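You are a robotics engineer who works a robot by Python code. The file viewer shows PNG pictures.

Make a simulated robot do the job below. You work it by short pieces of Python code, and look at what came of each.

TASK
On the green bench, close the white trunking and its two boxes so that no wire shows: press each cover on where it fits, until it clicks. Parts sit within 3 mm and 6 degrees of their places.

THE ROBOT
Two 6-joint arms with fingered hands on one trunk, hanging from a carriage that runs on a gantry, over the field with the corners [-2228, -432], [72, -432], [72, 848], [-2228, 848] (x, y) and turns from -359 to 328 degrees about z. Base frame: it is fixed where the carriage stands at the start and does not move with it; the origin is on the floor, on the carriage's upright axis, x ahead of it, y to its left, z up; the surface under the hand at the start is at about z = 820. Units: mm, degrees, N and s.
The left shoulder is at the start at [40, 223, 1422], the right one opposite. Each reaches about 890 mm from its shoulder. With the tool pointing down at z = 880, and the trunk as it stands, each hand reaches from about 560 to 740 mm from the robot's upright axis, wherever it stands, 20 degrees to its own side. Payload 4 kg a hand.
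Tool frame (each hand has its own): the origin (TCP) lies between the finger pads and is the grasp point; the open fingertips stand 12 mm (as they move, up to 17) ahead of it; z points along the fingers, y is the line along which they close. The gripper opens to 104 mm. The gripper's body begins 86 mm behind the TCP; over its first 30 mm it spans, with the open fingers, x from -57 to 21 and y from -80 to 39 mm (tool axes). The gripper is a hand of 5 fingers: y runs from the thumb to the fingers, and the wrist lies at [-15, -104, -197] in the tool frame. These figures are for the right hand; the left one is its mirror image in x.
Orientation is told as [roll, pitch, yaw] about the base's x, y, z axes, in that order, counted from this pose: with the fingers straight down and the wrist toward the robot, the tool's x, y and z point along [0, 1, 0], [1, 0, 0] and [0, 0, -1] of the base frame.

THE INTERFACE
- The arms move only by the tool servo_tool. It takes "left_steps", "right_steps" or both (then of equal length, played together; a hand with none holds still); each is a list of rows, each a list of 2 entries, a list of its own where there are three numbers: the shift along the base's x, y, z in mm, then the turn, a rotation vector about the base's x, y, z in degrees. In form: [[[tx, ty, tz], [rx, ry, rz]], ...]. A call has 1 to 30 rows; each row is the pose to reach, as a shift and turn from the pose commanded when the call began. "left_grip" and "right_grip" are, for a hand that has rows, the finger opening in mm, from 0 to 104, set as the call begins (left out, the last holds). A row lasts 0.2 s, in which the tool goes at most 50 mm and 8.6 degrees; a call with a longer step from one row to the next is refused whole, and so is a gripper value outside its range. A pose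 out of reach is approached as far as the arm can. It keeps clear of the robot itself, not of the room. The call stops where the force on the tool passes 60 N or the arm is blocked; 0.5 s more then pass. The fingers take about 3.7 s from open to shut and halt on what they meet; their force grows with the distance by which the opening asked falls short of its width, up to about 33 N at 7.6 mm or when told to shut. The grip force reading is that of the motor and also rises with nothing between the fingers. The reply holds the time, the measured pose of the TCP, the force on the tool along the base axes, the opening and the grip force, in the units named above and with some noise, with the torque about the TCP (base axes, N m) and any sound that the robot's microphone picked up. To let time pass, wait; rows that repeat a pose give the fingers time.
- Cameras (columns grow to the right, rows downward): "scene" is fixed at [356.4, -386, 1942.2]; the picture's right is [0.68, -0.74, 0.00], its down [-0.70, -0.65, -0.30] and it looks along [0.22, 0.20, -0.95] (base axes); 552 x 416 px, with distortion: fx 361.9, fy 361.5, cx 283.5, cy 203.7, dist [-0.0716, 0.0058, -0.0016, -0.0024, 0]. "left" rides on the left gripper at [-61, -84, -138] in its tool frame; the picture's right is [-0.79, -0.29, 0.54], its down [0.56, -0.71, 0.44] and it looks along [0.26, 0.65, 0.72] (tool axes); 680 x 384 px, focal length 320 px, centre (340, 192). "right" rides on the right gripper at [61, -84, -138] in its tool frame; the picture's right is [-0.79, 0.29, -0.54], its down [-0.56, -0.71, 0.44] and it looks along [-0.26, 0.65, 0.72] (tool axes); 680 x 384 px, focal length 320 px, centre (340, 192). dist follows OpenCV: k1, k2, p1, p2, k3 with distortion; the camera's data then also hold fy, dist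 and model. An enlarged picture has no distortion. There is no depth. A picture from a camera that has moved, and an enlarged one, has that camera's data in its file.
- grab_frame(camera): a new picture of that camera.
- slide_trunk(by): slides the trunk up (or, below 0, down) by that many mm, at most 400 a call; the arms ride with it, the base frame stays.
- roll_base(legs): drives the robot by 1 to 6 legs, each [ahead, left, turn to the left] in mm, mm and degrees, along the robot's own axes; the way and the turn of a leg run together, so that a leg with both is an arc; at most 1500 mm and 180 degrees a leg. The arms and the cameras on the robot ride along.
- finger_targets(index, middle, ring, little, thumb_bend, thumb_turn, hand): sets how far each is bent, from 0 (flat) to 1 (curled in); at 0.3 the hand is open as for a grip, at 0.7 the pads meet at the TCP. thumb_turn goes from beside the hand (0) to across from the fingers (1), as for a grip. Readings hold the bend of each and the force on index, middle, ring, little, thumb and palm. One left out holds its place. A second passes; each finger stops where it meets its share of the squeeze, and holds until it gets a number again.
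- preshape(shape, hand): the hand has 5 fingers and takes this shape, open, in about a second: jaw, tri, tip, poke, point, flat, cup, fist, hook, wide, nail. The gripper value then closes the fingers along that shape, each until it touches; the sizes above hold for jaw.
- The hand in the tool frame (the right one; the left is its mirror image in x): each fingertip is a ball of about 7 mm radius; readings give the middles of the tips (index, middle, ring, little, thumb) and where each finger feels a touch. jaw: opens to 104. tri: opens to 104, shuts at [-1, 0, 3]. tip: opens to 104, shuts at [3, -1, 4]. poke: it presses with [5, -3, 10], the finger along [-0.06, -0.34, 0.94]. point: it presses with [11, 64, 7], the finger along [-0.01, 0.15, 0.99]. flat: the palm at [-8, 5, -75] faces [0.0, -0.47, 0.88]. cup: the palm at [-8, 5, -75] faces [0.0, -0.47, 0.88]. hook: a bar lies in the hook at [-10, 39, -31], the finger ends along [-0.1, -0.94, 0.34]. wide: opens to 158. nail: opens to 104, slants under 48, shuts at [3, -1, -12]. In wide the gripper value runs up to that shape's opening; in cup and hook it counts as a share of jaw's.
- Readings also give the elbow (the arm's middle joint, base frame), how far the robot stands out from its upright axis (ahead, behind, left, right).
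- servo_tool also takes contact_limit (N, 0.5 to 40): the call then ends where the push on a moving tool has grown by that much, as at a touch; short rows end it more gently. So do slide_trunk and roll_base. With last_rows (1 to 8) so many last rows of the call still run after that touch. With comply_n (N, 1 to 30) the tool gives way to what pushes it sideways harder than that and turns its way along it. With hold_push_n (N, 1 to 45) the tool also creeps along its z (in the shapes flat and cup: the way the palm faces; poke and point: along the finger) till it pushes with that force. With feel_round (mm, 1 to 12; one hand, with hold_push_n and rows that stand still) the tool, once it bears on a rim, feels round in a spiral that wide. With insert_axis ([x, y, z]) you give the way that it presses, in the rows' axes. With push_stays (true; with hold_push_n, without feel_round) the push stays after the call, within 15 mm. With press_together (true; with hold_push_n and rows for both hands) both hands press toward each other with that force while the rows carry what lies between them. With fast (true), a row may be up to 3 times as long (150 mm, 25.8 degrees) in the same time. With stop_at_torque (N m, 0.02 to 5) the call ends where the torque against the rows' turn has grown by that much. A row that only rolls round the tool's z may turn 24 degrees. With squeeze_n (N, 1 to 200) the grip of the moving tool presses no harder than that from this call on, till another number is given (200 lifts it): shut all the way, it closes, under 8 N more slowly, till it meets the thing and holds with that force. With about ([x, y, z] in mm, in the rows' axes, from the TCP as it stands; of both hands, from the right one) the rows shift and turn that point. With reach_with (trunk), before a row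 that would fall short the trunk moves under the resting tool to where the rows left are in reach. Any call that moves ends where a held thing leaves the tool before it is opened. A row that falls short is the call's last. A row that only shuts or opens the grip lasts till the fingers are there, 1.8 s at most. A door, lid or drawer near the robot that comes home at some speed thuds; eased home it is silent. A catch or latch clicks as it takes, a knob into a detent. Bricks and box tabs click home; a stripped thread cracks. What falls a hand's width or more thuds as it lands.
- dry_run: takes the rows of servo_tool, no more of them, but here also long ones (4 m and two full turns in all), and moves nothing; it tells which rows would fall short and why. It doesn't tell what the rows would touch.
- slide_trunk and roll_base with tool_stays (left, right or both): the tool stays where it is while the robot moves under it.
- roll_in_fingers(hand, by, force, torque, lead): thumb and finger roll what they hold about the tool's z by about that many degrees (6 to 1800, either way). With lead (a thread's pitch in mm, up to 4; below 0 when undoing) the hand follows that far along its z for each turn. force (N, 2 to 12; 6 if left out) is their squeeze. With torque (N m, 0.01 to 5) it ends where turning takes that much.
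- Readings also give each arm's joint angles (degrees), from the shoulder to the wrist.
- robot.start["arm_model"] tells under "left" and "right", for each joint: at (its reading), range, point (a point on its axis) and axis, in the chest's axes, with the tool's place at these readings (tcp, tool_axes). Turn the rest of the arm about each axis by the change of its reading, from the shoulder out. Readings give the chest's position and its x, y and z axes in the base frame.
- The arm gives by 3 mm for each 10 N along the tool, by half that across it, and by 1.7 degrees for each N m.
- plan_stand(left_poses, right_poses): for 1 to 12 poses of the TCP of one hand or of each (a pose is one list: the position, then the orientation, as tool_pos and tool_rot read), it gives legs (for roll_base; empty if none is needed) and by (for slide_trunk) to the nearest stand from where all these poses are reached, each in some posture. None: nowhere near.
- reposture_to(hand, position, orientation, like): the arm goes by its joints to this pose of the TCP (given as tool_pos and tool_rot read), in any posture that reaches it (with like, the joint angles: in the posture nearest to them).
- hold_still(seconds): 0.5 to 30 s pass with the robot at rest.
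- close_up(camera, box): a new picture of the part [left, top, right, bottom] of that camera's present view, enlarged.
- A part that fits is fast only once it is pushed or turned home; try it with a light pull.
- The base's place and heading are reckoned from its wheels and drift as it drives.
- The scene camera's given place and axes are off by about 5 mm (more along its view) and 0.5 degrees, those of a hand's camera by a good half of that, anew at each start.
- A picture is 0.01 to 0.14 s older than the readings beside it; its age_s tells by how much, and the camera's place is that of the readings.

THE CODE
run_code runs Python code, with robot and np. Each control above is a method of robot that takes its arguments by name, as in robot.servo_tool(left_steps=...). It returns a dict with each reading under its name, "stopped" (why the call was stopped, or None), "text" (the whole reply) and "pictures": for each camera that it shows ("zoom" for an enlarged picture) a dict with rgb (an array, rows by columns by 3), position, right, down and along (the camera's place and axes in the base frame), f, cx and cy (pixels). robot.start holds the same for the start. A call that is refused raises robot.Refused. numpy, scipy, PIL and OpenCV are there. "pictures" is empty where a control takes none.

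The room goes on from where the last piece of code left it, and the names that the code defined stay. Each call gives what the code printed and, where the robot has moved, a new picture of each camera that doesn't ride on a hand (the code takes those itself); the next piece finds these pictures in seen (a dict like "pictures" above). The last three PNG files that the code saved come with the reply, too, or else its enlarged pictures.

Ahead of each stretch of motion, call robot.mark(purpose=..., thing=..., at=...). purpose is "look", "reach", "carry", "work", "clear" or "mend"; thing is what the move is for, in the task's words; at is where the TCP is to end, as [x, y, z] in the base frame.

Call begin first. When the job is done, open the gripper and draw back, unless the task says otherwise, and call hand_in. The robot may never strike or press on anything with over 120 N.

Request:
begin()

```text
The code runs in /workdir/runs/start0.
t: 0.0
left_tool_pos: [592.3, 424.0, 1057.0]
left_tool_rot: [0.0, 0.0, 0.1]
left_wrist_force: [-0.4, -0.9, -0.2]
left_wrist_torque: [-0.04, 0.02, 0.01]
left_opening: 103.7
left_grasp_force: 0.0
left_shape: jaw
left_bend: [0.3, 0.3, 0.3, 0.3, 0.3, 0.98]
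left_finger forces: [0.1, 0.0, 0.0, 0.0, 0.0, 0.0]
left_fingertips: [[-10.6, 58.5, 3.1], [9.7, 59.8, 3.4], [31.6, 58.6, 0.8], [54.9, 55.1, -17.6], [0.1, -58.9, 2.5]]
left_joint angles: [24.2, 24.6, 0.0, 90.7, 24.5, -77.9, 0.3]
left_elbow: [197.6, 366.3, 1148.7]
right_tool_pos: [447.7, -432.2, 1111.4]
right_tool_rot: [0.0, 0.0, 0.1]
right_wrist_force: [0.0, -0.5, -0.4]
right_wrist_torque: [0.03, -0.02, 0.01]
right_opening: 103.8
right_grasp_force: 0.1
right_shape: jaw
right_bend: [0.3, 0.3, 0.3, 0.3, 0.3, 0.98]
right_finger forces: [0.0, 0.1, 0.0, 0.0, 0.0, 0.1]
right_fingertips: [[11.7, 57.1, 3.5], [-10.0, 58.7, 5.0], [-31.0, 59.7, -0.6], [-56.0, 55.4, -17.8], [0.6, -59.0, 1.7]]
right_joint angles: [-18.8, 75.7, 0.0, 126.2, 42.2, -54.1, 44.9]
right_elbow: [42.0, -554.5, 1331.0]
trunk travel left (down, up): [-755.0, 45.0]
robot x, y, heading: [3.0, -1.1, 0.1]
stands out: [668.0, 94.0, 487.0, 633.0]
chest position: [0.8, -0.2, 1421.8]
chest axes: [[1.0, 0.0, 0.0], [0.0, 1.0, 0.0], [0.0, 0.0, 1.0]]
at 0 s; pictures: scene
```

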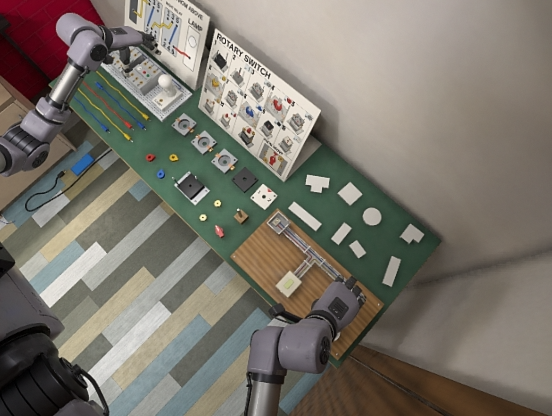

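```python
import numpy as np, cv2
from PIL import Image
print(robot.start.keys())
p=robot.start['pictures']['scene']
print({k:v for k,v in p.items() if k!='rgb'})
def save(p,n): Image.fromarray(p['rgb']).save(n)
r=robot.close_up(camera='scene',box=[220,150,450,350]); z0=r['pictures']['zoom']; save(z0,'z0.png'); print(z0['rgb'].shape,{k:v for k,v in z0.items() if k!='rgb'})
r=robot.grab_frame(camera='right'); r0=r['pictures']['right']; save(r0,'r0.png'); print({k:v for k,v in r0.items() if k!='rgb'})
r=robot.grab_frame(camera='left'); l0=r['pictures']['left']; save(l0,'l0.png')
print(robot.start['arm_model'])
```

```text
dict_keys(['stopped', 'text', 't', 'left_tool_pos', 'left_tool_rot', 'left_wrist_force', 'left_wrist_torque', 'left_opening', 'left_grasp_force', 'left_shape', 'left_bend', 'left_finger forces', 'left_fingertips', 'left_joint angles', 'left_elbow', 'right_tool_pos', 'right_tool_rot', 'right_wrist_force', 'right_wrist_torque', 'right_opening', 'right_grasp_force', 'right_shape', 'right_bend', 'right_finger forces', 'right_fingertips', 'right_joint angles', 'right_elbow', 'trunk travel left (down, up)', 'robot x, y, heading', 'stands out', 'chest position', 'chest axes', 'pictures', 'arm_model'])
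{'position': array([ 356.4, -386. , 1942.2]), 'right': array([ 0.678 , -0.7351,  0.    ]), 'down': array([-0.701 , -0.6465, -0.3011]), 'along': array([ 0.2213,  0.2041, -0.9536]), 'f': 361.9, 'cx': 283.5, 'cy': 203.7, 'fy': 361.5, 'dist': array([-0.0716,  0.0058, -0.0016, -0.0024,  0.    ]), 'model': 'radial', 'age_s': 0.109}
(417, 552, 3) {'position': array([ 356.4, -386. , 1942.2]), 'right': array([ 0.678 , -0.7351,  0.    ]), 'down': array([-0.701 , -0.6465, -0.3011]), 'along': array([ 0.2213,  0.2041, -0.9536]), 'f': 732.3, 'cx': 166.6, 'cy': 110.5, 'age_s': 0.109}
{'position': array([ 362.2, -371.4, 1250.2]), 'right': array([ 0.2887, -0.7885,  0.5431]), 'down': array([-0.7046, -0.5591, -0.4371]), 'along': array([ 0.6482, -0.2564, -0.717 ]), 'f': 320.4, 'cx': 340.0, 'cy': 192.0, 'age_s': 0.029}
{'left': {'at': [24.22, 24.58, 0.0, 90.73, 24.52, -77.88, 0.31], 'range': [[-66.0, 170.0], [-23.0, 147.0], [0.0, 0.0], [2.0, 144.0], [-164.0, 164.0], [-115.0, 115.0], [-172.0, 172.0]], 'point': [[40.0, 152.4, 0.0], [40.0, 223.0, 0.0], [78.5, 265.9, -85.6], [196.0, 366.2, -273.0], [297.3, 378.2, -256.3], [488.1, 439.7, -167.7], [521.2, 439.7, -211.7]], 'axis': [[0.0, -1.0, 0.0], [0.912, 0.0, 0.4103], [0.0, 0.0, 0.0], [0.1707, -0.9094, -0.3794], [-0.9072, 0.0053, -0.4207], [-0.0043, -1.0, -0.0032], [-0.6018, 0.0, 0.7986]], 'slides': [False, False, False, False, False, False, False], 'tcp': [592.5, 424.7, -365.0], 'tool_axes': [[-0.0001, 1.0, -0.0001], [1.0, 0.0001, 0.0], [0.0, -0.0001, -1.0]]}, 'right': {'at': [-18.83, 75.69, 0.0, 126.17, 42.2, -54.13, 44.89], 'range': [[-66.0, 170.0], [-23.0, 147.0], [0.0, 0.0], [2.0, 144.0], [-164.0, 164.0], [-115.0, 115.0], [-172.0, 172.0]], 'point': [[40.0, -152.3, 0.0], [40.0, -223.0, 0.0], [31.8, -323.0, -24.1], [41.2, -556.4, -90.2], [136.3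, -523.6, -113.8], [342.0, -447.8, -113.0], [375.1, -447.8, -156.9]], 'axis': [[0.0, -1.0, 0.0], [-0.9465, 0.0, 0.3227], [0.0, 0.0, 0.0], [0.3127, -0.2471, 0.9172], [0.8111, 0.5719, -0.1224], [0.5636, -0.7085, 0.4246], [0.6017, 0.0, -0.7987]], 'slides': [False, False, False, False, False, False, False], 'tcp': [446.4, -432.8, -310.2], 'tool_axes': [[0.0, 1.0, 0.0], [1.0, 0.0, -0.0001], [-0.0001, 0.0, -1.0]]}}
at 0 s; pictures: z0.png, r0.png, l0.png
```

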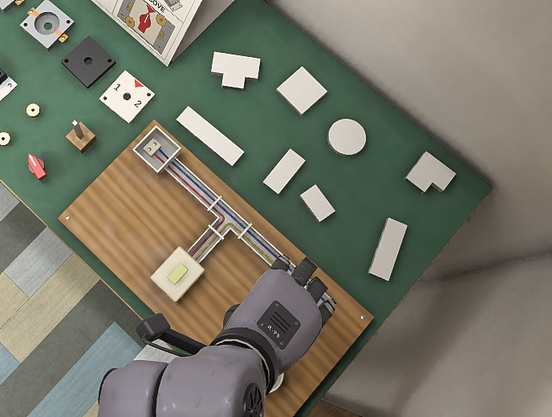

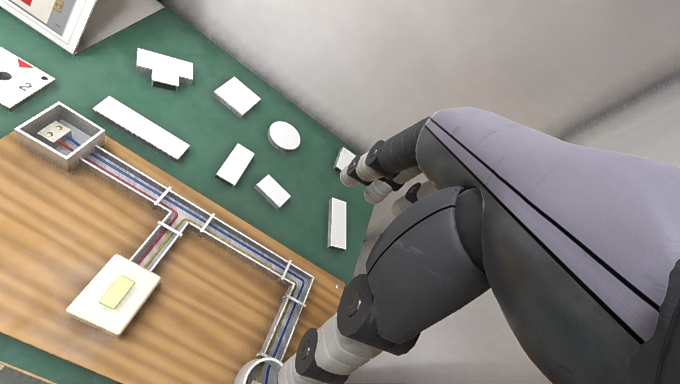

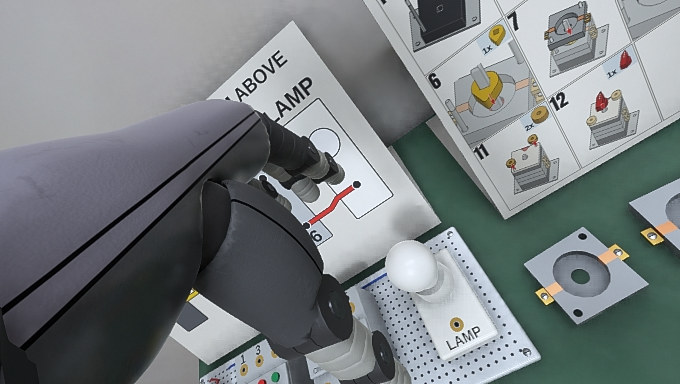

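```python
Z={}
def zoom(cam,box,name=None):
    r=robot.close_up(camera=cam,box=box); p=r['pictures']['zoom']
    if name: Z[name]=p; save(p,name+'.png')
    return p
a=zoom('right',[0,80,170,200],'ra'); print(a['rgb'].shape,{k:v for k,v in a.items() if k!='rgb'})
zoom('right',[110,160,280,280],'rb')
zoom('right',[200,240,370,384],'rc')
```

```text
(384, 680, 3) {'position': array([ 362.2, -371.4, 1250.2]), 'right': array([ 0.2887, -0.7885,  0.5431]), 'down': array([-0.7046, -0.5591, -0.4371]), 'along': array([ 0.6482, -0.2564, -0.717 ]), 'f': 1025.1, 'cx': 1088.0, 'cy': 358.4, 'age_s': 0.029}
at 0 s; pictures: ra.png, rb.png, rc.png
```

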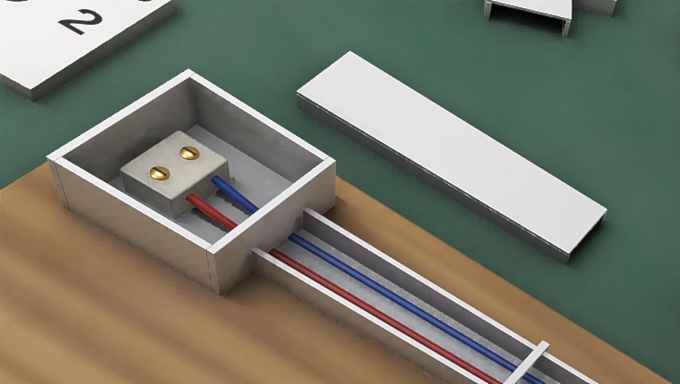

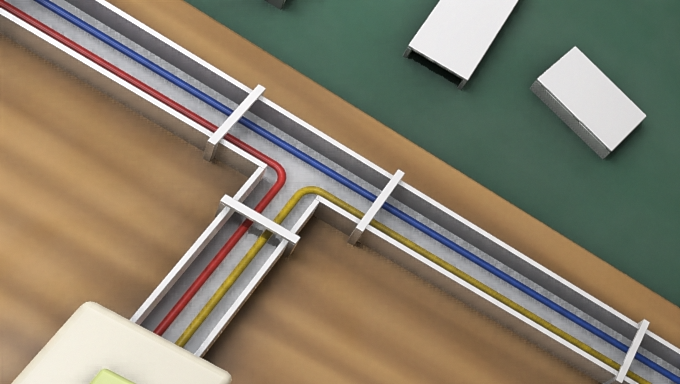

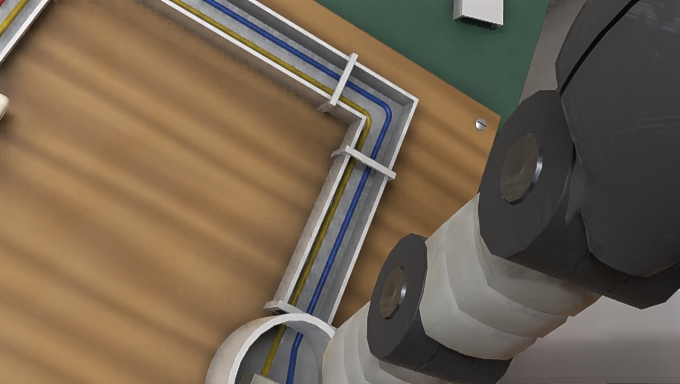

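```python
zoom('right',[80,35,280,165],'rd')
zoom('right',[200,105,370,215],'re')
zoom('right',[270,170,400,260],'rf')
```

```text
at 0 s; pictures: rd.png, re.png, rf.png
```

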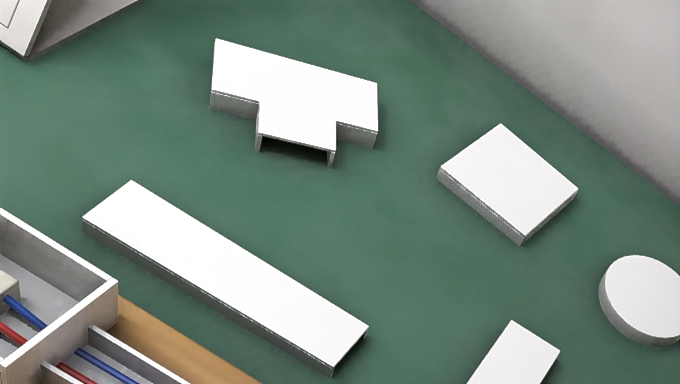

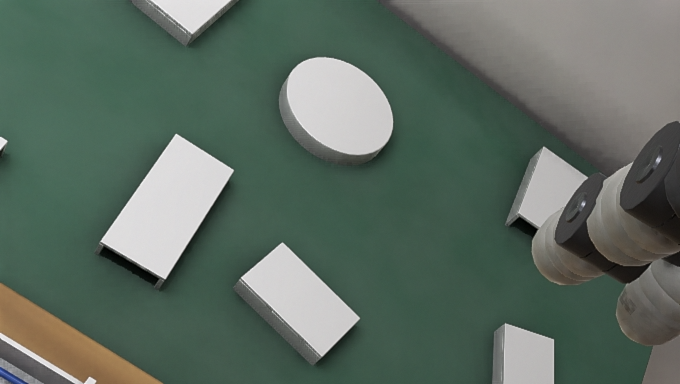

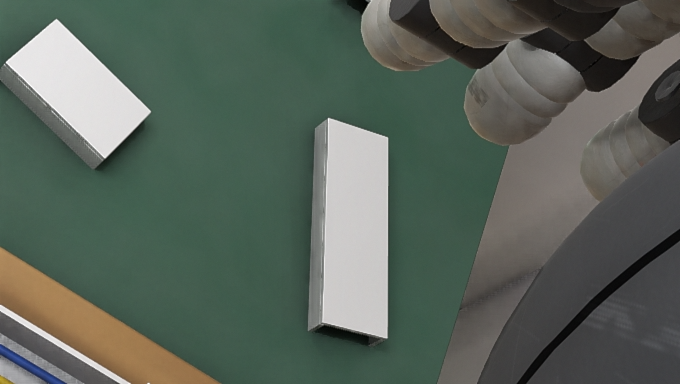

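```python
def zc(cam,cx,cy,name,k=6):
    W,H=(552,416) if cam=='scene' else (680,384)
    w,h=W/k,H/k
    l=min(max(cx-w/2,0),W-w); t=min(max(cy-h/2,0),H-h)
    return zoom(cam,[l,t,l+w,t+h],name)
for n,c in dict(sa=(295,228),sb=(305,268),sc=(340,195)).items():
    p=zc('scene',*c,n); print(p['rgb'].shape,p['f'],p['cx'],p['cy'])
```

```text
(417, 552, 3) 2161.4 206.6 62.1
(417, 552, 3) 2142.8 146.6 -175.8
(417, 552, 3) 2151.0 -62.4 260.4
at 0 s; pictures: sa.png, sb.png, sc.png
```

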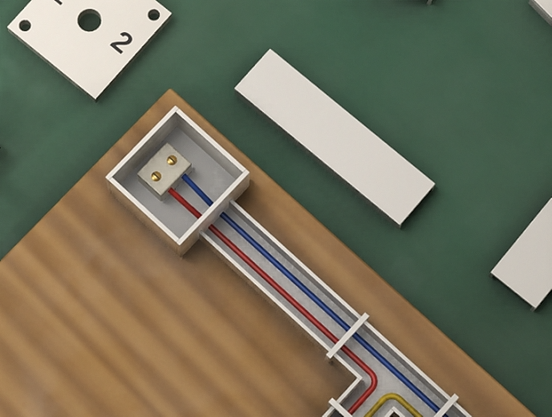

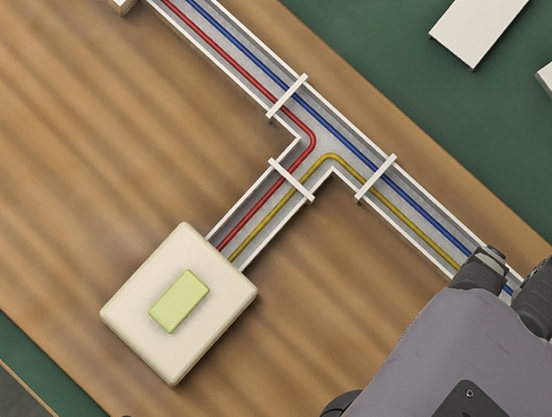

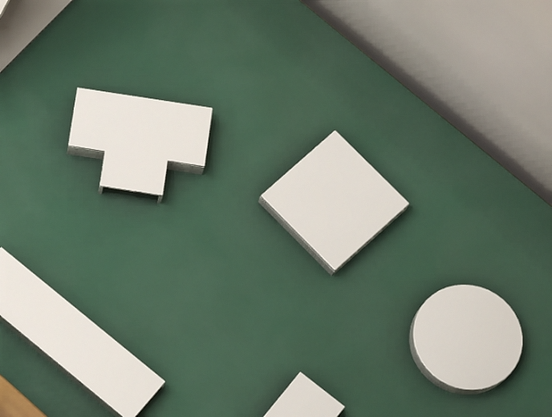

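```python
for n,c in dict(sd=(360,232),se=(400,255),sf=(345,285)).items():
    p=zc('scene',*c,n); print(p['rgb'].shape,p['f'],p['cx'],p['cy'])
```

```text
(417, 552, 3) 2132.4 -180.2 38.7
(417, 552, 3) 2090.4 -409.2 -94.5
(417, 552, 3) 2115.9 -89.4 -273.7
at 0 s; pictures: sd.png, se.png, sf.png
```

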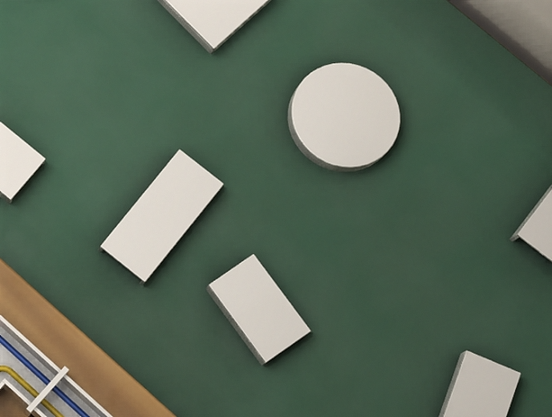

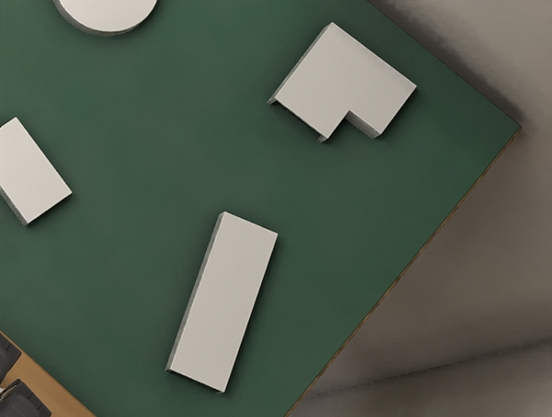

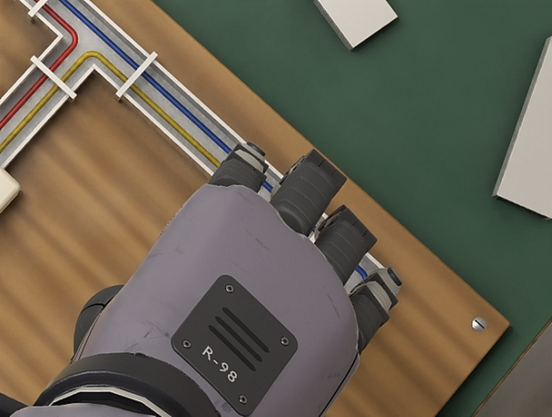

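```python
np.set_printoptions(precision=1,suppress=True,linewidth=160)
def ray(p,u,v):
    d=p['along']+p['right']*(u-p['cx'])/p['f']+p['down']*(v-p['cy'])/p['f']
    return np.array(p['position'],float),d/np.linalg.norm(d)
def onz(p,u,v,z):
    o,d=ray(p,u,v); return o+d*(z-o[2])/d[2]
def proj(p,X):
    d=np.asarray(X,float)-p['position']; w=d@p['along']
    return np.stack([p['cx']+p['f']*(d@p['right'])/w,p['cy']+p['f']*(d@p['down'])/w],-1)
def tri(obs):
    A=np.zeros((3,3));b=np.zeros(3);rs=[]
    for n,u,v in obs:
        o,d=ray(Z[n] if isinstance(n,str) else n,u,v);M=np.eye(3)-np.outer(d,d);A+=M;b+=M@o;rs.append((o,M))
    X=np.linalg.solve(A,b)
    return X,[round(float(np.linalg.norm(M@(X-o))),1) for o,M in rs]
pts={
'box1':[('sa',175,107),('ra',189,69)],
'box2':[('sa',249,173),('ra',336,160)],
'box3':[('sa',180,245),('ra',212,254)],
'box4':[('sa',106,178),('ra',47,159)],
'long1':[('sa',270,48),('ra',350,51)],
'long2':[('sa',435,185),('ra',606,208)],
'long3':[('sa',400,225),('ra',570,253)],
'long4':[('sa',235,86),('ra',297,92)],
'rib1a':[('sb',305,74),('rb',262,86)],
'rib1b':[('sb',268,116),('rb',211,142)],
'rib2a':[('sb',394,155),('rb',401,171)],
'rib2b':[('sb',357,197),('rb',359,229)],
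'rib3a':[('sb',270,160),('rb',223,198)],
'rib3b':[('sb',313,199),('rb',298,240)],
'T1':[('sc',77,87),('rd',216,39)],
'T2':[('sc',213,107),('rd',378,83)],
'sq1':[('sc',335,130),('rd',501,124)],
'sq2':[('sc',410,203),('rd',578,189)],
'sq3':[('sc',334,270),('rd',525,236)],
'sq4':[('sc',260,197),('rd',440,166)],
'm1':[('se',224,211),('rf',328,118)],
'm2':[('se',278,234),('rf',388,137)],
'm3':[('se',225,391),('rf',387,338)],
'm4':[('se',170,368),('rf',322,322)],
}
for k,o in pts.items(): print(k,*tri(o))
```

```text
box1 [ 576.2 -159.4  866.1] [1.2, 1.2]
box2 [ 576.7 -211.4  865.1] [0.8, 0.8]
box3 [ 525.  -210.1  861.4] [1.4, 1.4]
box4 [ 524.6 -158.3  862.5] [1.5, 1.5]
long1 [ 642.7 -166.9  830.9] [1.3, 1.3]
long2 [ 645.2 -282.4  833.4] [1.2, 1.2]
long3 [ 617.1 -283.5  830.7] [0.5, 0.5]
long4 [ 614.8 -166.7  827.2] [1.3, 1.3]
rib1a [ 566.  -303.5  849.4] [0.3, 0.3]
rib1b [ 537.1 -303.5  847. ] [0.6, 0.6]
rib2a [ 565.3 -364.7  850.3] [0.1, 0.1]
rib2b [ 537.2 -364.7  846. ] [0.1, 0.1]
rib3a [ 521.1 -319.4  846.3] [0.4, 0.4]
rib3b [ 521.2 -349.1  846.6] [0.0, 0.0]
T1 [ 738.8 -136.4  835.6] [1.4, 1.4]
T2 [ 780.6 -199.7  836.8] [1.3, 1.3]
sq1 [ 817.4 -257.4  833.2] [1.2, 1.2]
sq2 [ 812.7 -314.3  832.4] [1.4, 1.4]
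sq3 [ 755.1 -308.8  832.2] [0.8, 0.8]
sq4 [ 758.9 -252.2  834.5] [1.4, 1.4]
m1 [ 716.8 -511.2  833.8] [0.4, 0.4]
m2 [ 726.5 -539.2  834.4] [0.8, 0.8]
m3 [ 643.  -569.1  832.4] [0.2, 0.2]
m4 [ 632.7 -541.   832.8] [0.1, 0.1]
at 0 s; pictures: none, as the robot has not moved
```

```python
for n,c in dict(r1=(60,135),r2=(185,212),r3=(295,282)).items():
    p=zc('right',*c,n); print(p['rgb'].shape,p['f'],p['cx'],p['cy'])
```

```text
(384, 680, 3) 1921.0 2019.0 533.8
(384, 680, 3) 1921.0 1269.5 72.1
(384, 680, 3) 1921.0 609.8 -347.7
at 0 s; pictures: r1.png, r2.png, r3.png
```

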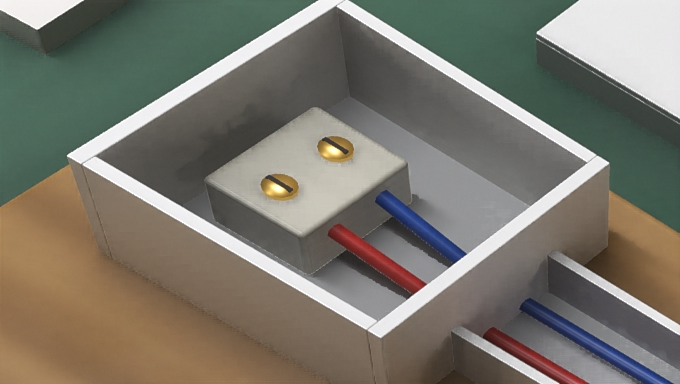

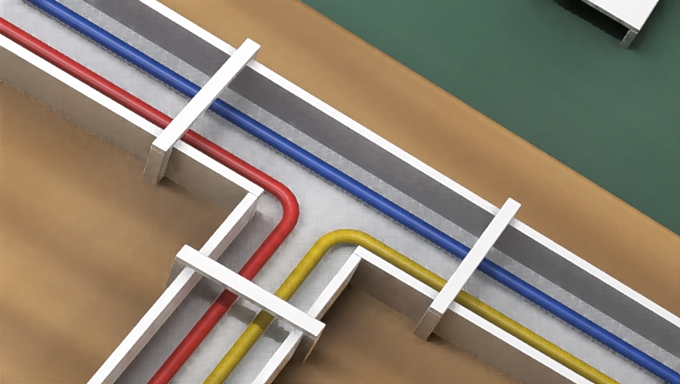

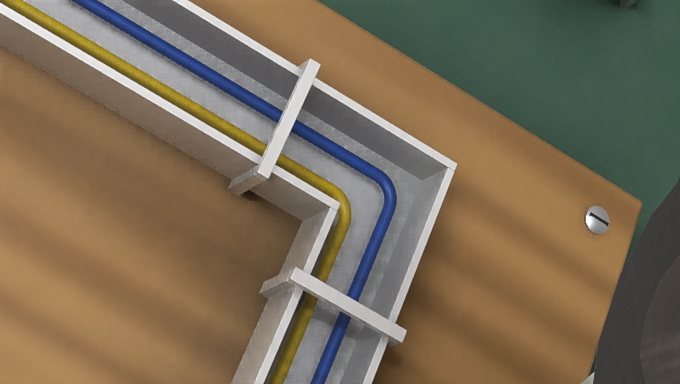

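```python
for n,c in dict(r4=(165,68),r5=(255,177),r6=(255,357)).items():
    p=zc('right',*c,n); print(p['rgb'].shape,p['f'],p['cx'],p['cy'])
```

```text
(384, 680, 3) 1921.0 1389.4 935.6
(384, 680, 3) 1921.0 849.7 281.9
(384, 680, 3) 1921.0 849.7 -767.3
at 0 s; pictures: r4.png, r5.png, r6.png
```

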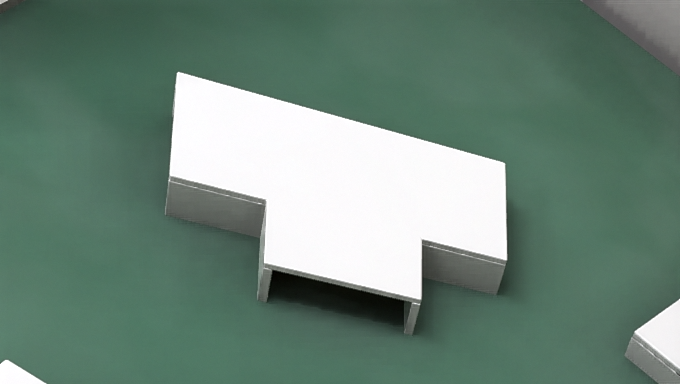

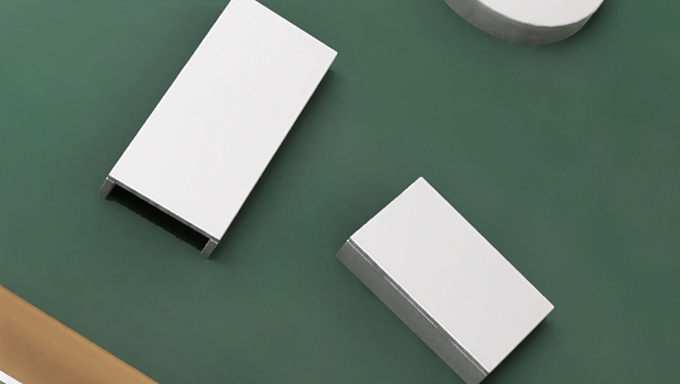

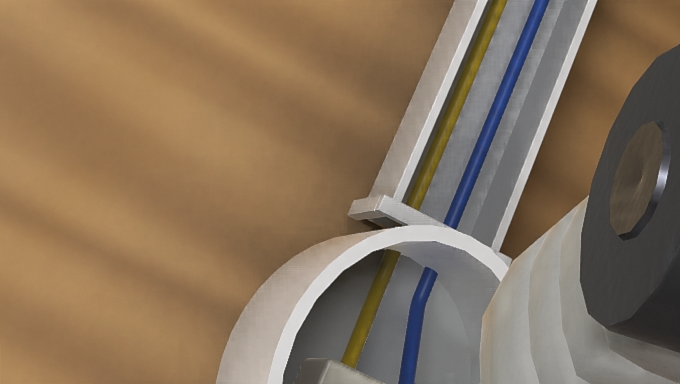

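```python
from scipy.ndimage import map_coordinates, gaussian_filter
from scipy.optimize import least_squares
from scipy.spatial.transform import Rotation as Rot
S0=robot.start['pictures']['scene']
def proj_scene(X):
    d=np.asarray(X,float)-S0['position']; x=d@S0['right']/(d@S0['along']); y=d@S0['down']/(d@S0['along'])
    k1,k2,p1,p2,k3=S0['dist']; r2=x*x+y*y; k=1+k1*r2+k2*r2*r2
    return np.array([S0['cx']+S0['f']*(x*k+2*p1*x*y+p2*(r2+2*x*x)),S0['cy']+S0['fy']*(y*k+p1*(r2+2*y*y)+2*p2*x*y)])
def zat(cam,X,name,k=6,full=None):
    if cam=='scene': c=proj_scene(X)
    else:
        if full is None: full=robot.grab_frame(camera=cam)['pictures'][cam]
        c=proj(full,X)
    return zc(cam,float(c[0]),float(c[1]),name,k)
rough={
'long':('sa',[(270,48),(435,185),(400,225),(235,86)],832),
'med':('se',[(224,211),(278,234),(225,391),(170,368)],832),
'mid':('sd',[(180,149),(224,184),(145,282),(101,247)],832),
'short':('sd',[(254,254),(311,331),(265,362),(209,285)],832),
'sq':('sc',[(335,130),(410,203),(334,270),(260,197)],832),
'T':('sc',[(77,87),(213,107),(205,166),(168,161),(163,195),(101,186),(105,151),(68,145)],835),
'L':('se',[(333,22),(417,87),(381,133),(350,110),(328,138),(276,97)],835),
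}
P3={k:np.array([onz(Z[n],u,v,z) for u,v in c]) for k,(n,c,z) in rough.items()}
for k,P in P3.items(): print(k,P.mean(0),np.linalg.norm(P-np.roll(P,-1,0),axis=1))
P3['round']=np.array([onz(Z['sd'],346,115,832)])
print(P3['round'])
for k,P in P3.items():
    zat('scene',P.mean(0),'S_'+k); zat('right',P.mean(0),'R_'+k,full=r0)
def edgepts(p,a,b,w=5,n=None,sign=None,trim=0.12):
    g=gaussian_filter(p['rgb'].astype(float).mean(2),0.7)
    a=np.array(a,float);b=np.array(b,float);L=np.linalg.norm(b-a);t=(b-a)/L;nn=np.array([-t[1],t[0]])
    n=n or max(6,int(L/3)); out=[]
    s=np.arange(-w,w+.01,.25)
    for f in np.linspace(trim,1-trim,n):
        c=a+(b-a)*f; q=c+s[:,None]*nn
        if q[:,0].min()<1 or q[:,1].min()<1 or q[:,0].max()>g.shape[1]-2 or q[:,1].max()>g.shape[0]-2: continue
        v=map_coordinates(g,[q[:,1],q[:,0]],order=3,prefilter=False); d=np.gradient(v)
        d=np.abs(d) if sign is None else d*sign
        i=np.argmax(d); lo,hi=max(0,i-5),min(len(s),i+6); ww=np.clip(d[lo:hi]-0.5*d[i],0,None)
        if ww.sum()<=0: continue
        out.append(c+nn*(s[lo:hi]@ww/ww.sum()))
    return np.array(out)
def fitline(q):
    for it in range(3):
        c=q.mean(0); t=np.linalg.svd(q-c)[2][0]; nn=np.array([-t[1],t[0]]); e=(q-c)@nn
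        k=np.abs(e)<max(0.4,2*np.median(np.abs(e))*1.48); q=q[k]
    return nn,nn@c
def refine_poly(p,uv,w=5):
    uv=np.array(uv,float); n=len(uv)
    area=sum(uv[i,0]*uv[(i+1)%n,1]-uv[(i+1)%n,0]*uv[i,1] for i in range(n))
    for it in range(2):
        ls=[fitline(edgepts(p,uv[i],uv[(i+1)%n],w if it==0 else 2.5,sign=np.sign(area))) for i in range(n)]
        uv=np.array([np.linalg.solve([ls[i-1][0],ls[i][0]],[ls[i-1][1],ls[i][1]]) for i in range(n)])
    return uv
UV={}
for k in rough:
    p=Z['S_'+k]; UV['S_'+k]=refine_poly(p,proj(p,P3[k]))
    if k!='L':
        p=Z['R_'+k]; UV['R_'+k]=refine_poly(p,proj(p,P3[k]),w=18)
def sheet(names,fn,polys=None,cols=3,sc=1):
    ims=[]
    for n in names:
        im=Z[n]['rgb'].copy()
        if polys and n in polys: cv2.polylines(im,[np.round(polys[n]*16).astype(np.int32)],True,(255,0,0),1,cv2.LINE_AA,4)
        ims.append(im)
    while len(ims)%cols: ims.append(ims[0]*0)
    im=np.vstack([np.hstack(ims[i:i+cols]) for i in range(0,len(ims),cols)])
    Image.fromarray(cv2.resize(im,None,fx=sc,fy=sc,interpolation=cv2.INTER_AREA)).save(fn)
sheet(['S_'+k for k in P3],'shS.png',UV); sheet(['R_'+k for k in P3],'shR.png',UV)
for k in rough:
    for c in 'SR':
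        if c+'_'+k in UV:
            P=np.array([onz(Z[c+'_'+k],u,v,rough[k][2]) for u,v in UV[c+'_'+k]]); e=np.roll(P,-1,0)-P
            print(k,c,P.mean(0),np.linalg.norm(e,axis=1),np.degrees(np.arctan2(e[:,1],e[:,0])))
```

```text
long [ 630.1 -226.1  832. ] [115.4  28.9 115.4  28.6]
med [ 680.  -540.7  832. ] [30.1 88.8 29.9 89.3]
mid [ 665.4 -349.2  832. ] [29.7 69.3 29.3 69.7]
short [ 661.7 -418.6  832. ] [49.2 29.9 48.7 29.8]
sq [ 786.7 -284.2  832. ] [57.5 58.  56.5 58.3]
T [ 734.6 -186.4  835. ] [75.8 35.1 20.4 20.  34.1 20.5 20.5 34.7]
L [ 810.3 -523.   835. ] [55.1 33.7 19.8 20.4 34.1 54.6]
[[ 774.9 -386.5  832. ]]
long S [ 630.  -225.9  832. ] [115.   29.8 115.   29.7] [ -88.2 -178.2   91.8    1.8]
long R [ 628.5 -224.6  832. ] [115.8  30.1 115.7  30.1] [ -87.8 -177.7   92.2    2.4]
med S [ 679.9 -540.4  832. ] [29.9 89.9 29.8 89.9] [ -70.9 -161.   109.2   19. ]
med R [ 681.1 -540.3  832. ] [29.9 90.6 30.  90.6] [ -70.4 -160.7  109.6   19.2]
mid S [ 665.3 -348.9  832. ] [29.9 69.6 29.9 69.6] [ -87.3 -177.4   92.7    2.6]
mid R [ 665.1 -347.7  832. ] [30.  70.1 30.  70.1] [ -87.  -177.    93.     3.1]
short S [ 661.5 -418.3  832. ] [49.5 29.9 49.5 29.8] [-103.5  166.6   76.5  -13.4]
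short R [ 661.8 -417.6  832. ] [49.8 30.1 49.8 30.1] [-103.2  167.    76.9  -13. ]
sq S [ 787.  -284.1  832. ] [57.6 57.5 57.5 57.7] [-95.6 174.3  84.6  -5.5]
sq R [ 787.2 -281.6  832. ] [57.9 58.4 57.8 58.5] [-95.3 174.9  84.7  -5. ]
T S [ 734.5 -186.1  835. ] [75.6 34.6 20.4 20.5 34.9 20.7 20.3 34.7] [ -56.6 -146.8  123.9 -146.7  123.5   33.3  123.4   33.3]
T R [ 733.8 -183.3  835. ] [76.2 35.3 20.5 20.7 35.  20.6 20.6 35.3] [ -56.  -146.3  124.  -146.4  123.9   33.6  124.    33.8]
L S [ 810.1 -522.1  835. ] [56.7 34.9 20.4 20.7 36.3 55.6] [ -87.6 -177.7   92.4 -177.5   92.5    2.3]
at 0 s; pictures: S_round.png, R_round.png, shS.png
```

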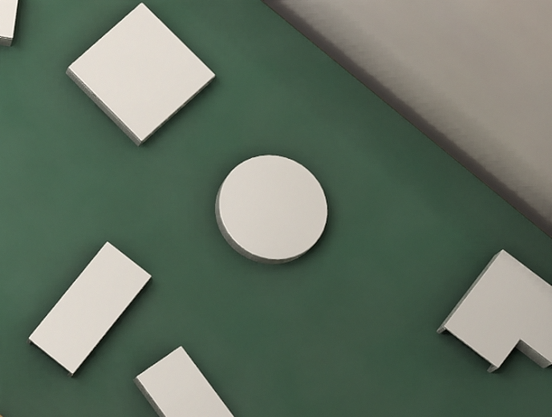

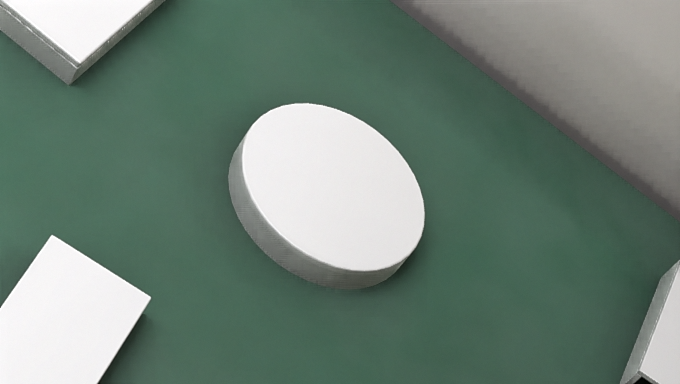

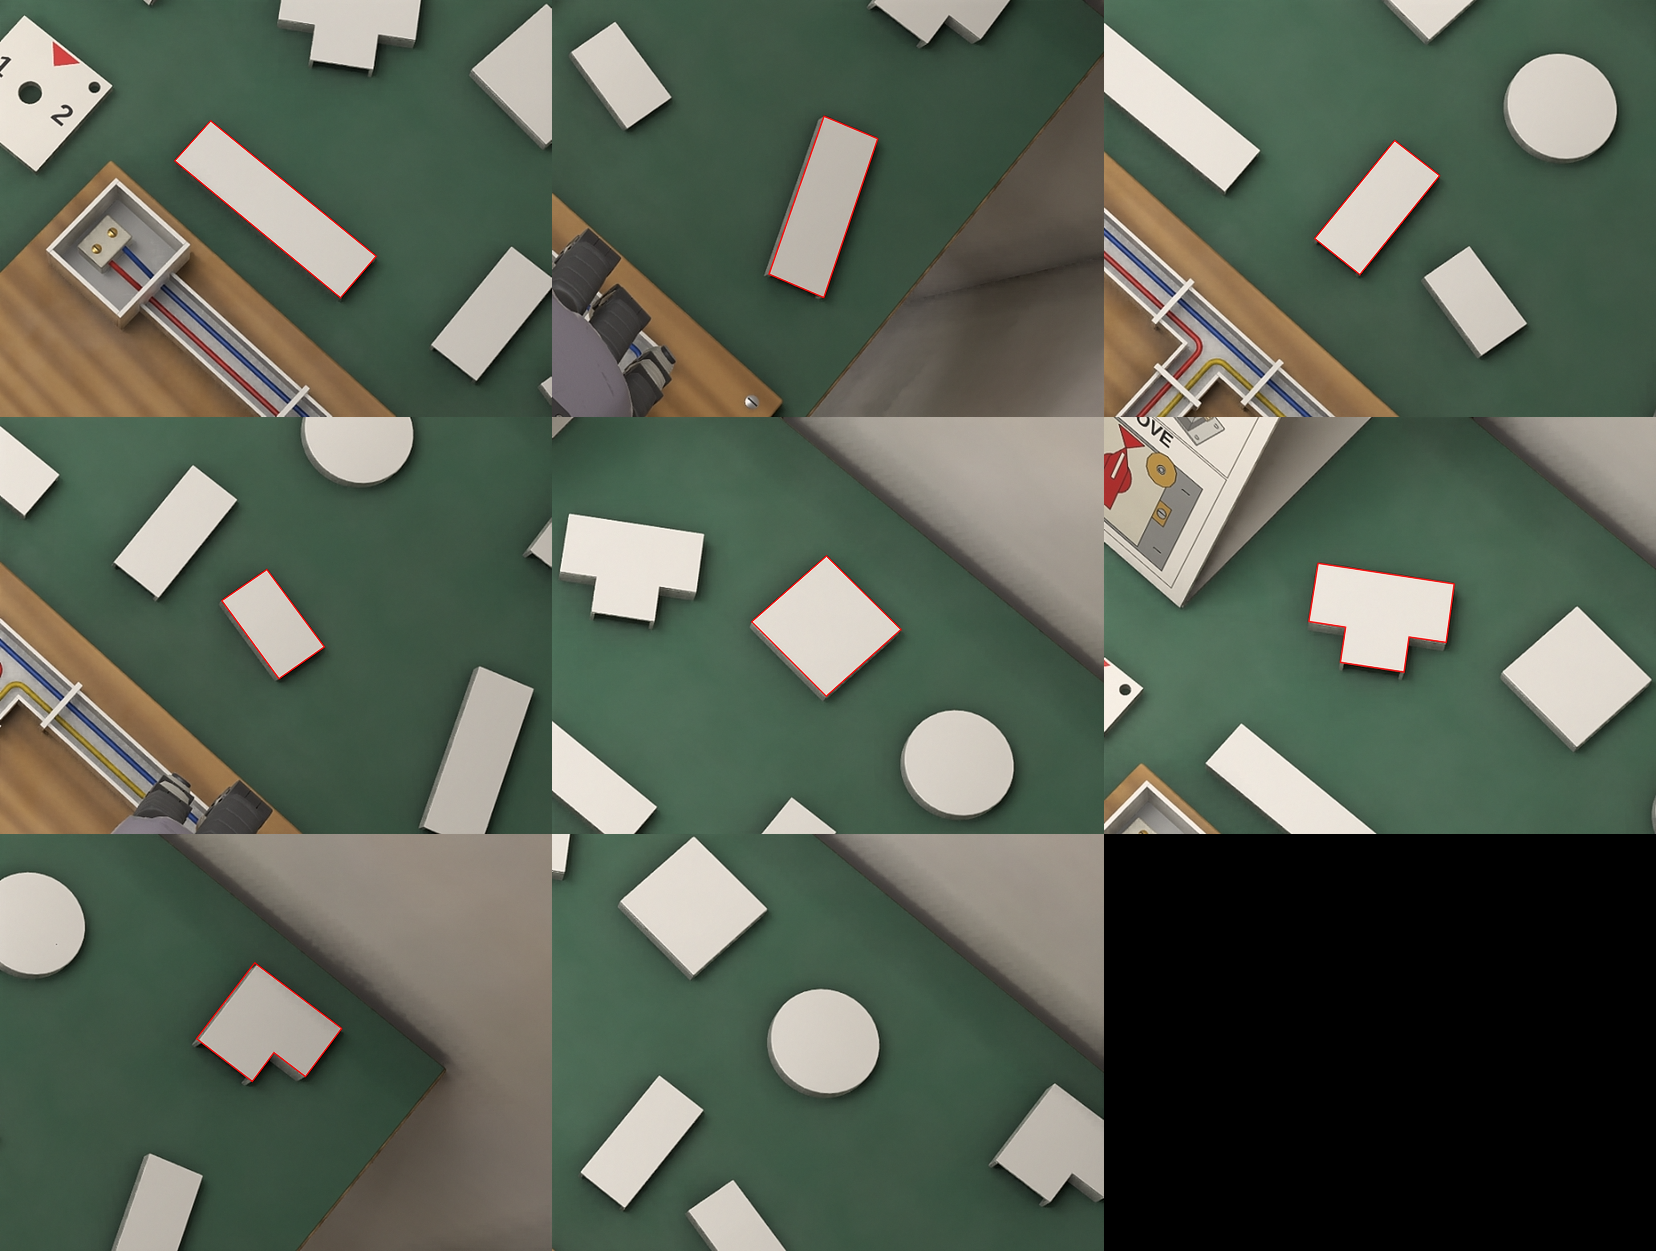

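```python
ribs={
'rib1':('r2',[(249,39),(260,45),(166,151),(153,144)]),
'rib2':('r2',[(510,198),(521,205),(442,313),(430,307)]),
'rib3':('r2',[(186,245),(325,325),(317,336),(176,256)]),
'rib4':('r3',[(310,59),(320,65),(268,177),(258,171)]),
'rib5':('r3',[(295,268),(406,332),(401,344),(290,279)]),
}
for k,(n,c) in ribs.items():
    P=np.array([onz(Z[n],u,v,848) for u,v in c]); e=np.roll(P,-1,0)-P
    print(k,P.mean(0),np.linalg.norm(e,axis=1),np.degrees(np.arctan2(e[:,1],e[:,0])))
print('rib6',onz(Z['r6'],386,196,848),onz(Z['r6'],380,210,848))
print('corner out',onz(Z['r3'],457,164,846),'in',onz(Z['r3'],329,207,846))
print('switch end',onz(Z['rb'],131,320,846),onz(Z['rb'],201,358,846))
# heights from verticals
def height(p,top,bot,z):
    T=onz(p,*top,z); o,d=ray(p,*bot); t=((T-o)[:2]@d[:2])/(d[:2]@d[:2]); return z-(o+d*t)[2]
print('rib h',height(Z['r2'],(166,151),(155,185),848),height(Z['r3'],(268,177),(238,196),848))
print('cover h',height(Z['r5'],(219,240),(208,260),832),height(Z['r5'],(349,238),(336,256),832))
print('T h',height(Z['r4'],(421,299),(411,335),835),height(Z['r4'],(507,260),(497,294),835))
print('box h',height(Z['r1'],(609,163),(607,246),863),height(Z['ra'],(212,254),(221,295),863))
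print('sq h',height(Z['rd'],(525,236),(521,246),832))
def ortho(p,x0,x1,y0,y1,z,s=4):
    xs=np.arange(x1,x0,-1/s); ys=np.arange(y1,y0,-1/s)
    X=np.stack(list(np.meshgrid(xs,ys,indexing='ij'))+[np.full((len(xs),len(ys)),z)],-1)
    uv=proj(p,X).astype(np.float32)
    return cv2.remap(p['rgb'],uv[...,0],uv[...,1],cv2.INTER_LINEAR)
p=zoom('right',[0,80,340,384],'rall'); 
im=ortho(p,380,620,-580,-130,847,3)
for n in ['ra','rb','rc','r1','r2','r3','r6']:
    o=ortho(Z[n],380,620,-580,-130,847,3); m=cv2.erode((o.sum(2)>0).astype(np.uint8),np.ones((3,3)))>0; im[m]=o[m]
Image.fromarray(im).save('ortho.png')
```

```text
rib1 [ 551.5 -303.3  848. ] [ 2.4 30.3  2.7 30.2] [ -86.7 -179.5   92.3   -0. ]
rib2 [ 551.4 -364.9  848. ] [ 2.7 30.1  2.7 30.4] [-91.3 179.7  94.1  -0.1]
rib3 [ 520.5 -334.1  848. ] [30.   2.7 30.1  2.9] [ -90.1 -178.5   90.2   -1.6]
rib4 [ 551.5 -486.   848. ] [ 2.8 29.9  2.7 29.8] [-89.6 179.7  89.4  -0. ]
rib5 [ 520.2 -516.7  848. ] [30.1  2.9 30.1  2.7] [-90.1 178.2  89.4  -1.1]
rib6 [ 447.1 -502.   848. ] [ 444.4 -502.   848. ]
corner out [ 563.9 -529.4  846. ] in [ 538.6 -504.   846. ]
switch end [ 469.3 -322.   846. ] [ 469.  -347.4  846. ]
rib h 17.223541338564928 17.013224645532546
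cover h 10.409771352001144 10.028106014003697
T h 13.949959859818591 13.288847866838978
box h 29.78088780396365 28.41964207888668
sq h 8.899434123092533
at 0 s; pictures: rall.png, ortho.png
```

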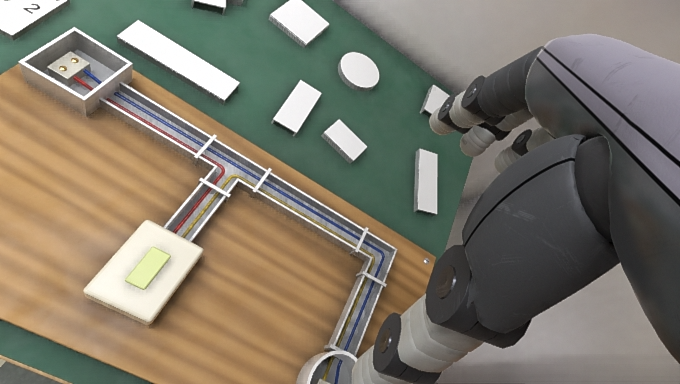

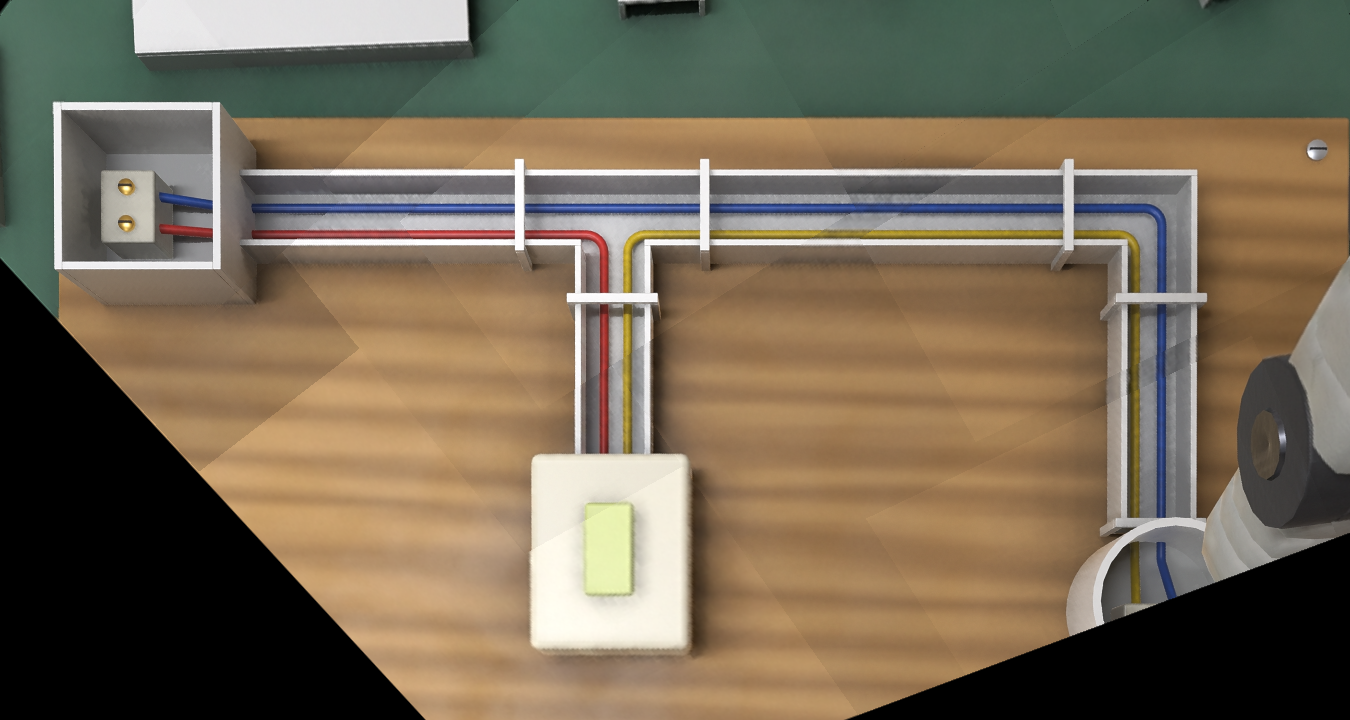

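```python
p=zoom('scene',[280,210,552,416],'senv')
p2=zoom('right',[340,0,680,384],'renv')
print('bench corner',onz(Z['se'],521,126,821),onz(Z['se'],288,415,821),onz(Z['se'],372,0,821),onz(Z['sc'],302,0,821))
print('poster',onz(Z['S_T'],78,190,821))
```

```text
bench corner [ 867.4 -603.6  821. ] [ 658.3 -602.9  821. ] [ 869.9 -501.7  821. ] [ 871.1 -193.1  821. ]
poster [673.8 -96.5 821. ]
at 0 s; pictures: senv.png, renv.png
```

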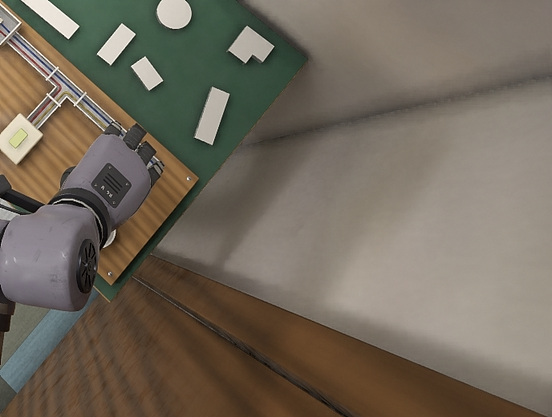

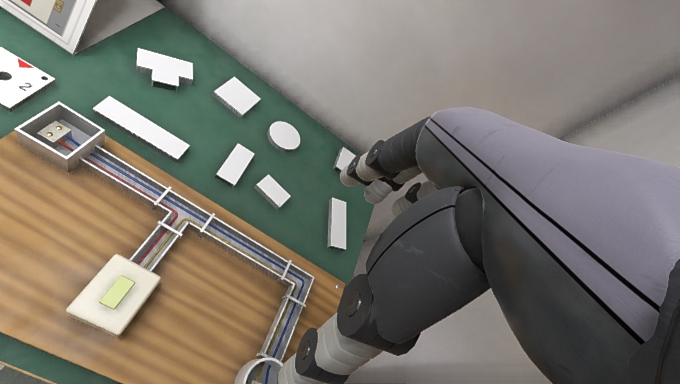

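```python
def az(p,u,v):
    o,d=ray(p,u,v); return o[:2],d[:2]/np.linalg.norm(d[:2]),np.degrees(np.arctan2(d[1],d[0])),d[2]/np.linalg.norm(d[:2])
for q in [(Z['senv'],260,143),(Z['senv'],540,78),(r0,565,133),(r0,670,78)]: print(az(*q))
o1,d1,_,_=az(Z['senv'],540,78); o2,d2,_,_=az(r0,670,78)
t=np.linalg.solve(np.c_[d1,-d2],o2-o1); print('corner',o1+d1*t[0])
for x in (875,900,950): print(x,o1+d1*(x-o1[0])/d1[0],o2+d2*(x-o2[0])/d2[0])
for q in [(155,256),(540,412),(135,279),(345,413),(95,292),(5,388)]: print(q,az(Z['senv'],*q),onz(Z['senv'],*q,0))
zoom('scene',[200,280,380,416],'senv2')
```

```text
(array([ 356.4, -386. ]), array([ 0.8, -0.6]), np.float64(-34.94967173822817), np.float64(-2.6729598690195435))
(array([ 356.4, -386. ]), array([ 0.8, -0.6]), np.float64(-34.88767673800132), np.float64(-1.2293629006863316))
(array([ 362.2, -371.4]), array([ 0.8, -0.6]), np.float64(-35.79510426559409), np.float64(-0.21100635358276387))
(array([ 362.2, -371.4]), array([ 0.8, -0.6]), np.float64(-36.0146636113327), np.float64(-0.0014232453330155416))
corner [ 991.1 -828.6]
875 [ 875.  -747.6] [ 875.  -744.2]
900 [ 900. -765.] [ 900.  -762.3]
950 [ 950.  -799.9] [ 950.  -798.7]
(155, 256) (array([ 356.4, -386. ]), array([ 0.4, -0.9]), np.float64(-67.01287626797269), np.float64(-4.637331375437847)) [ 520.  -771.6    0. ]
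(540, 412) (array([ 356.4, -386. ]), array([ 0.4, -0.9]), np.float64(-68.04870602334992), np.float64(-1.3542001111416075)) [  892.5 -1716.2     0. ]
(135, 279) (array([ 356.4, -386. ]), array([ 0.2, -1. ]), np.float64(-77.74742767764569), np.float64(-4.963944222343787)) [ 439.4 -768.3    0. ]
(345, 413) (array([ 356.4, -386. ]), array([ 0.2, -1. ]), np.float64(-78.30210816067732), np.float64(-1.9608078178869903)) [  557.2 -1355.9     0. ]
(95, 292) (array([ 356.4, -386. ]), array([-0., -1.]), np.float64(-92.34428354524488), np.float64(-5.975821374365661)) [ 343.1 -710.7    0. ]
(5, 388) (array([ 356.4, -386. ]), array([-0.7, -0.7]), np.float64(-138.34435352110205), np.float64(-4.27437393251958)) [  16.9 -688.     0. ]
at 0 s; pictures: senv2.png
```

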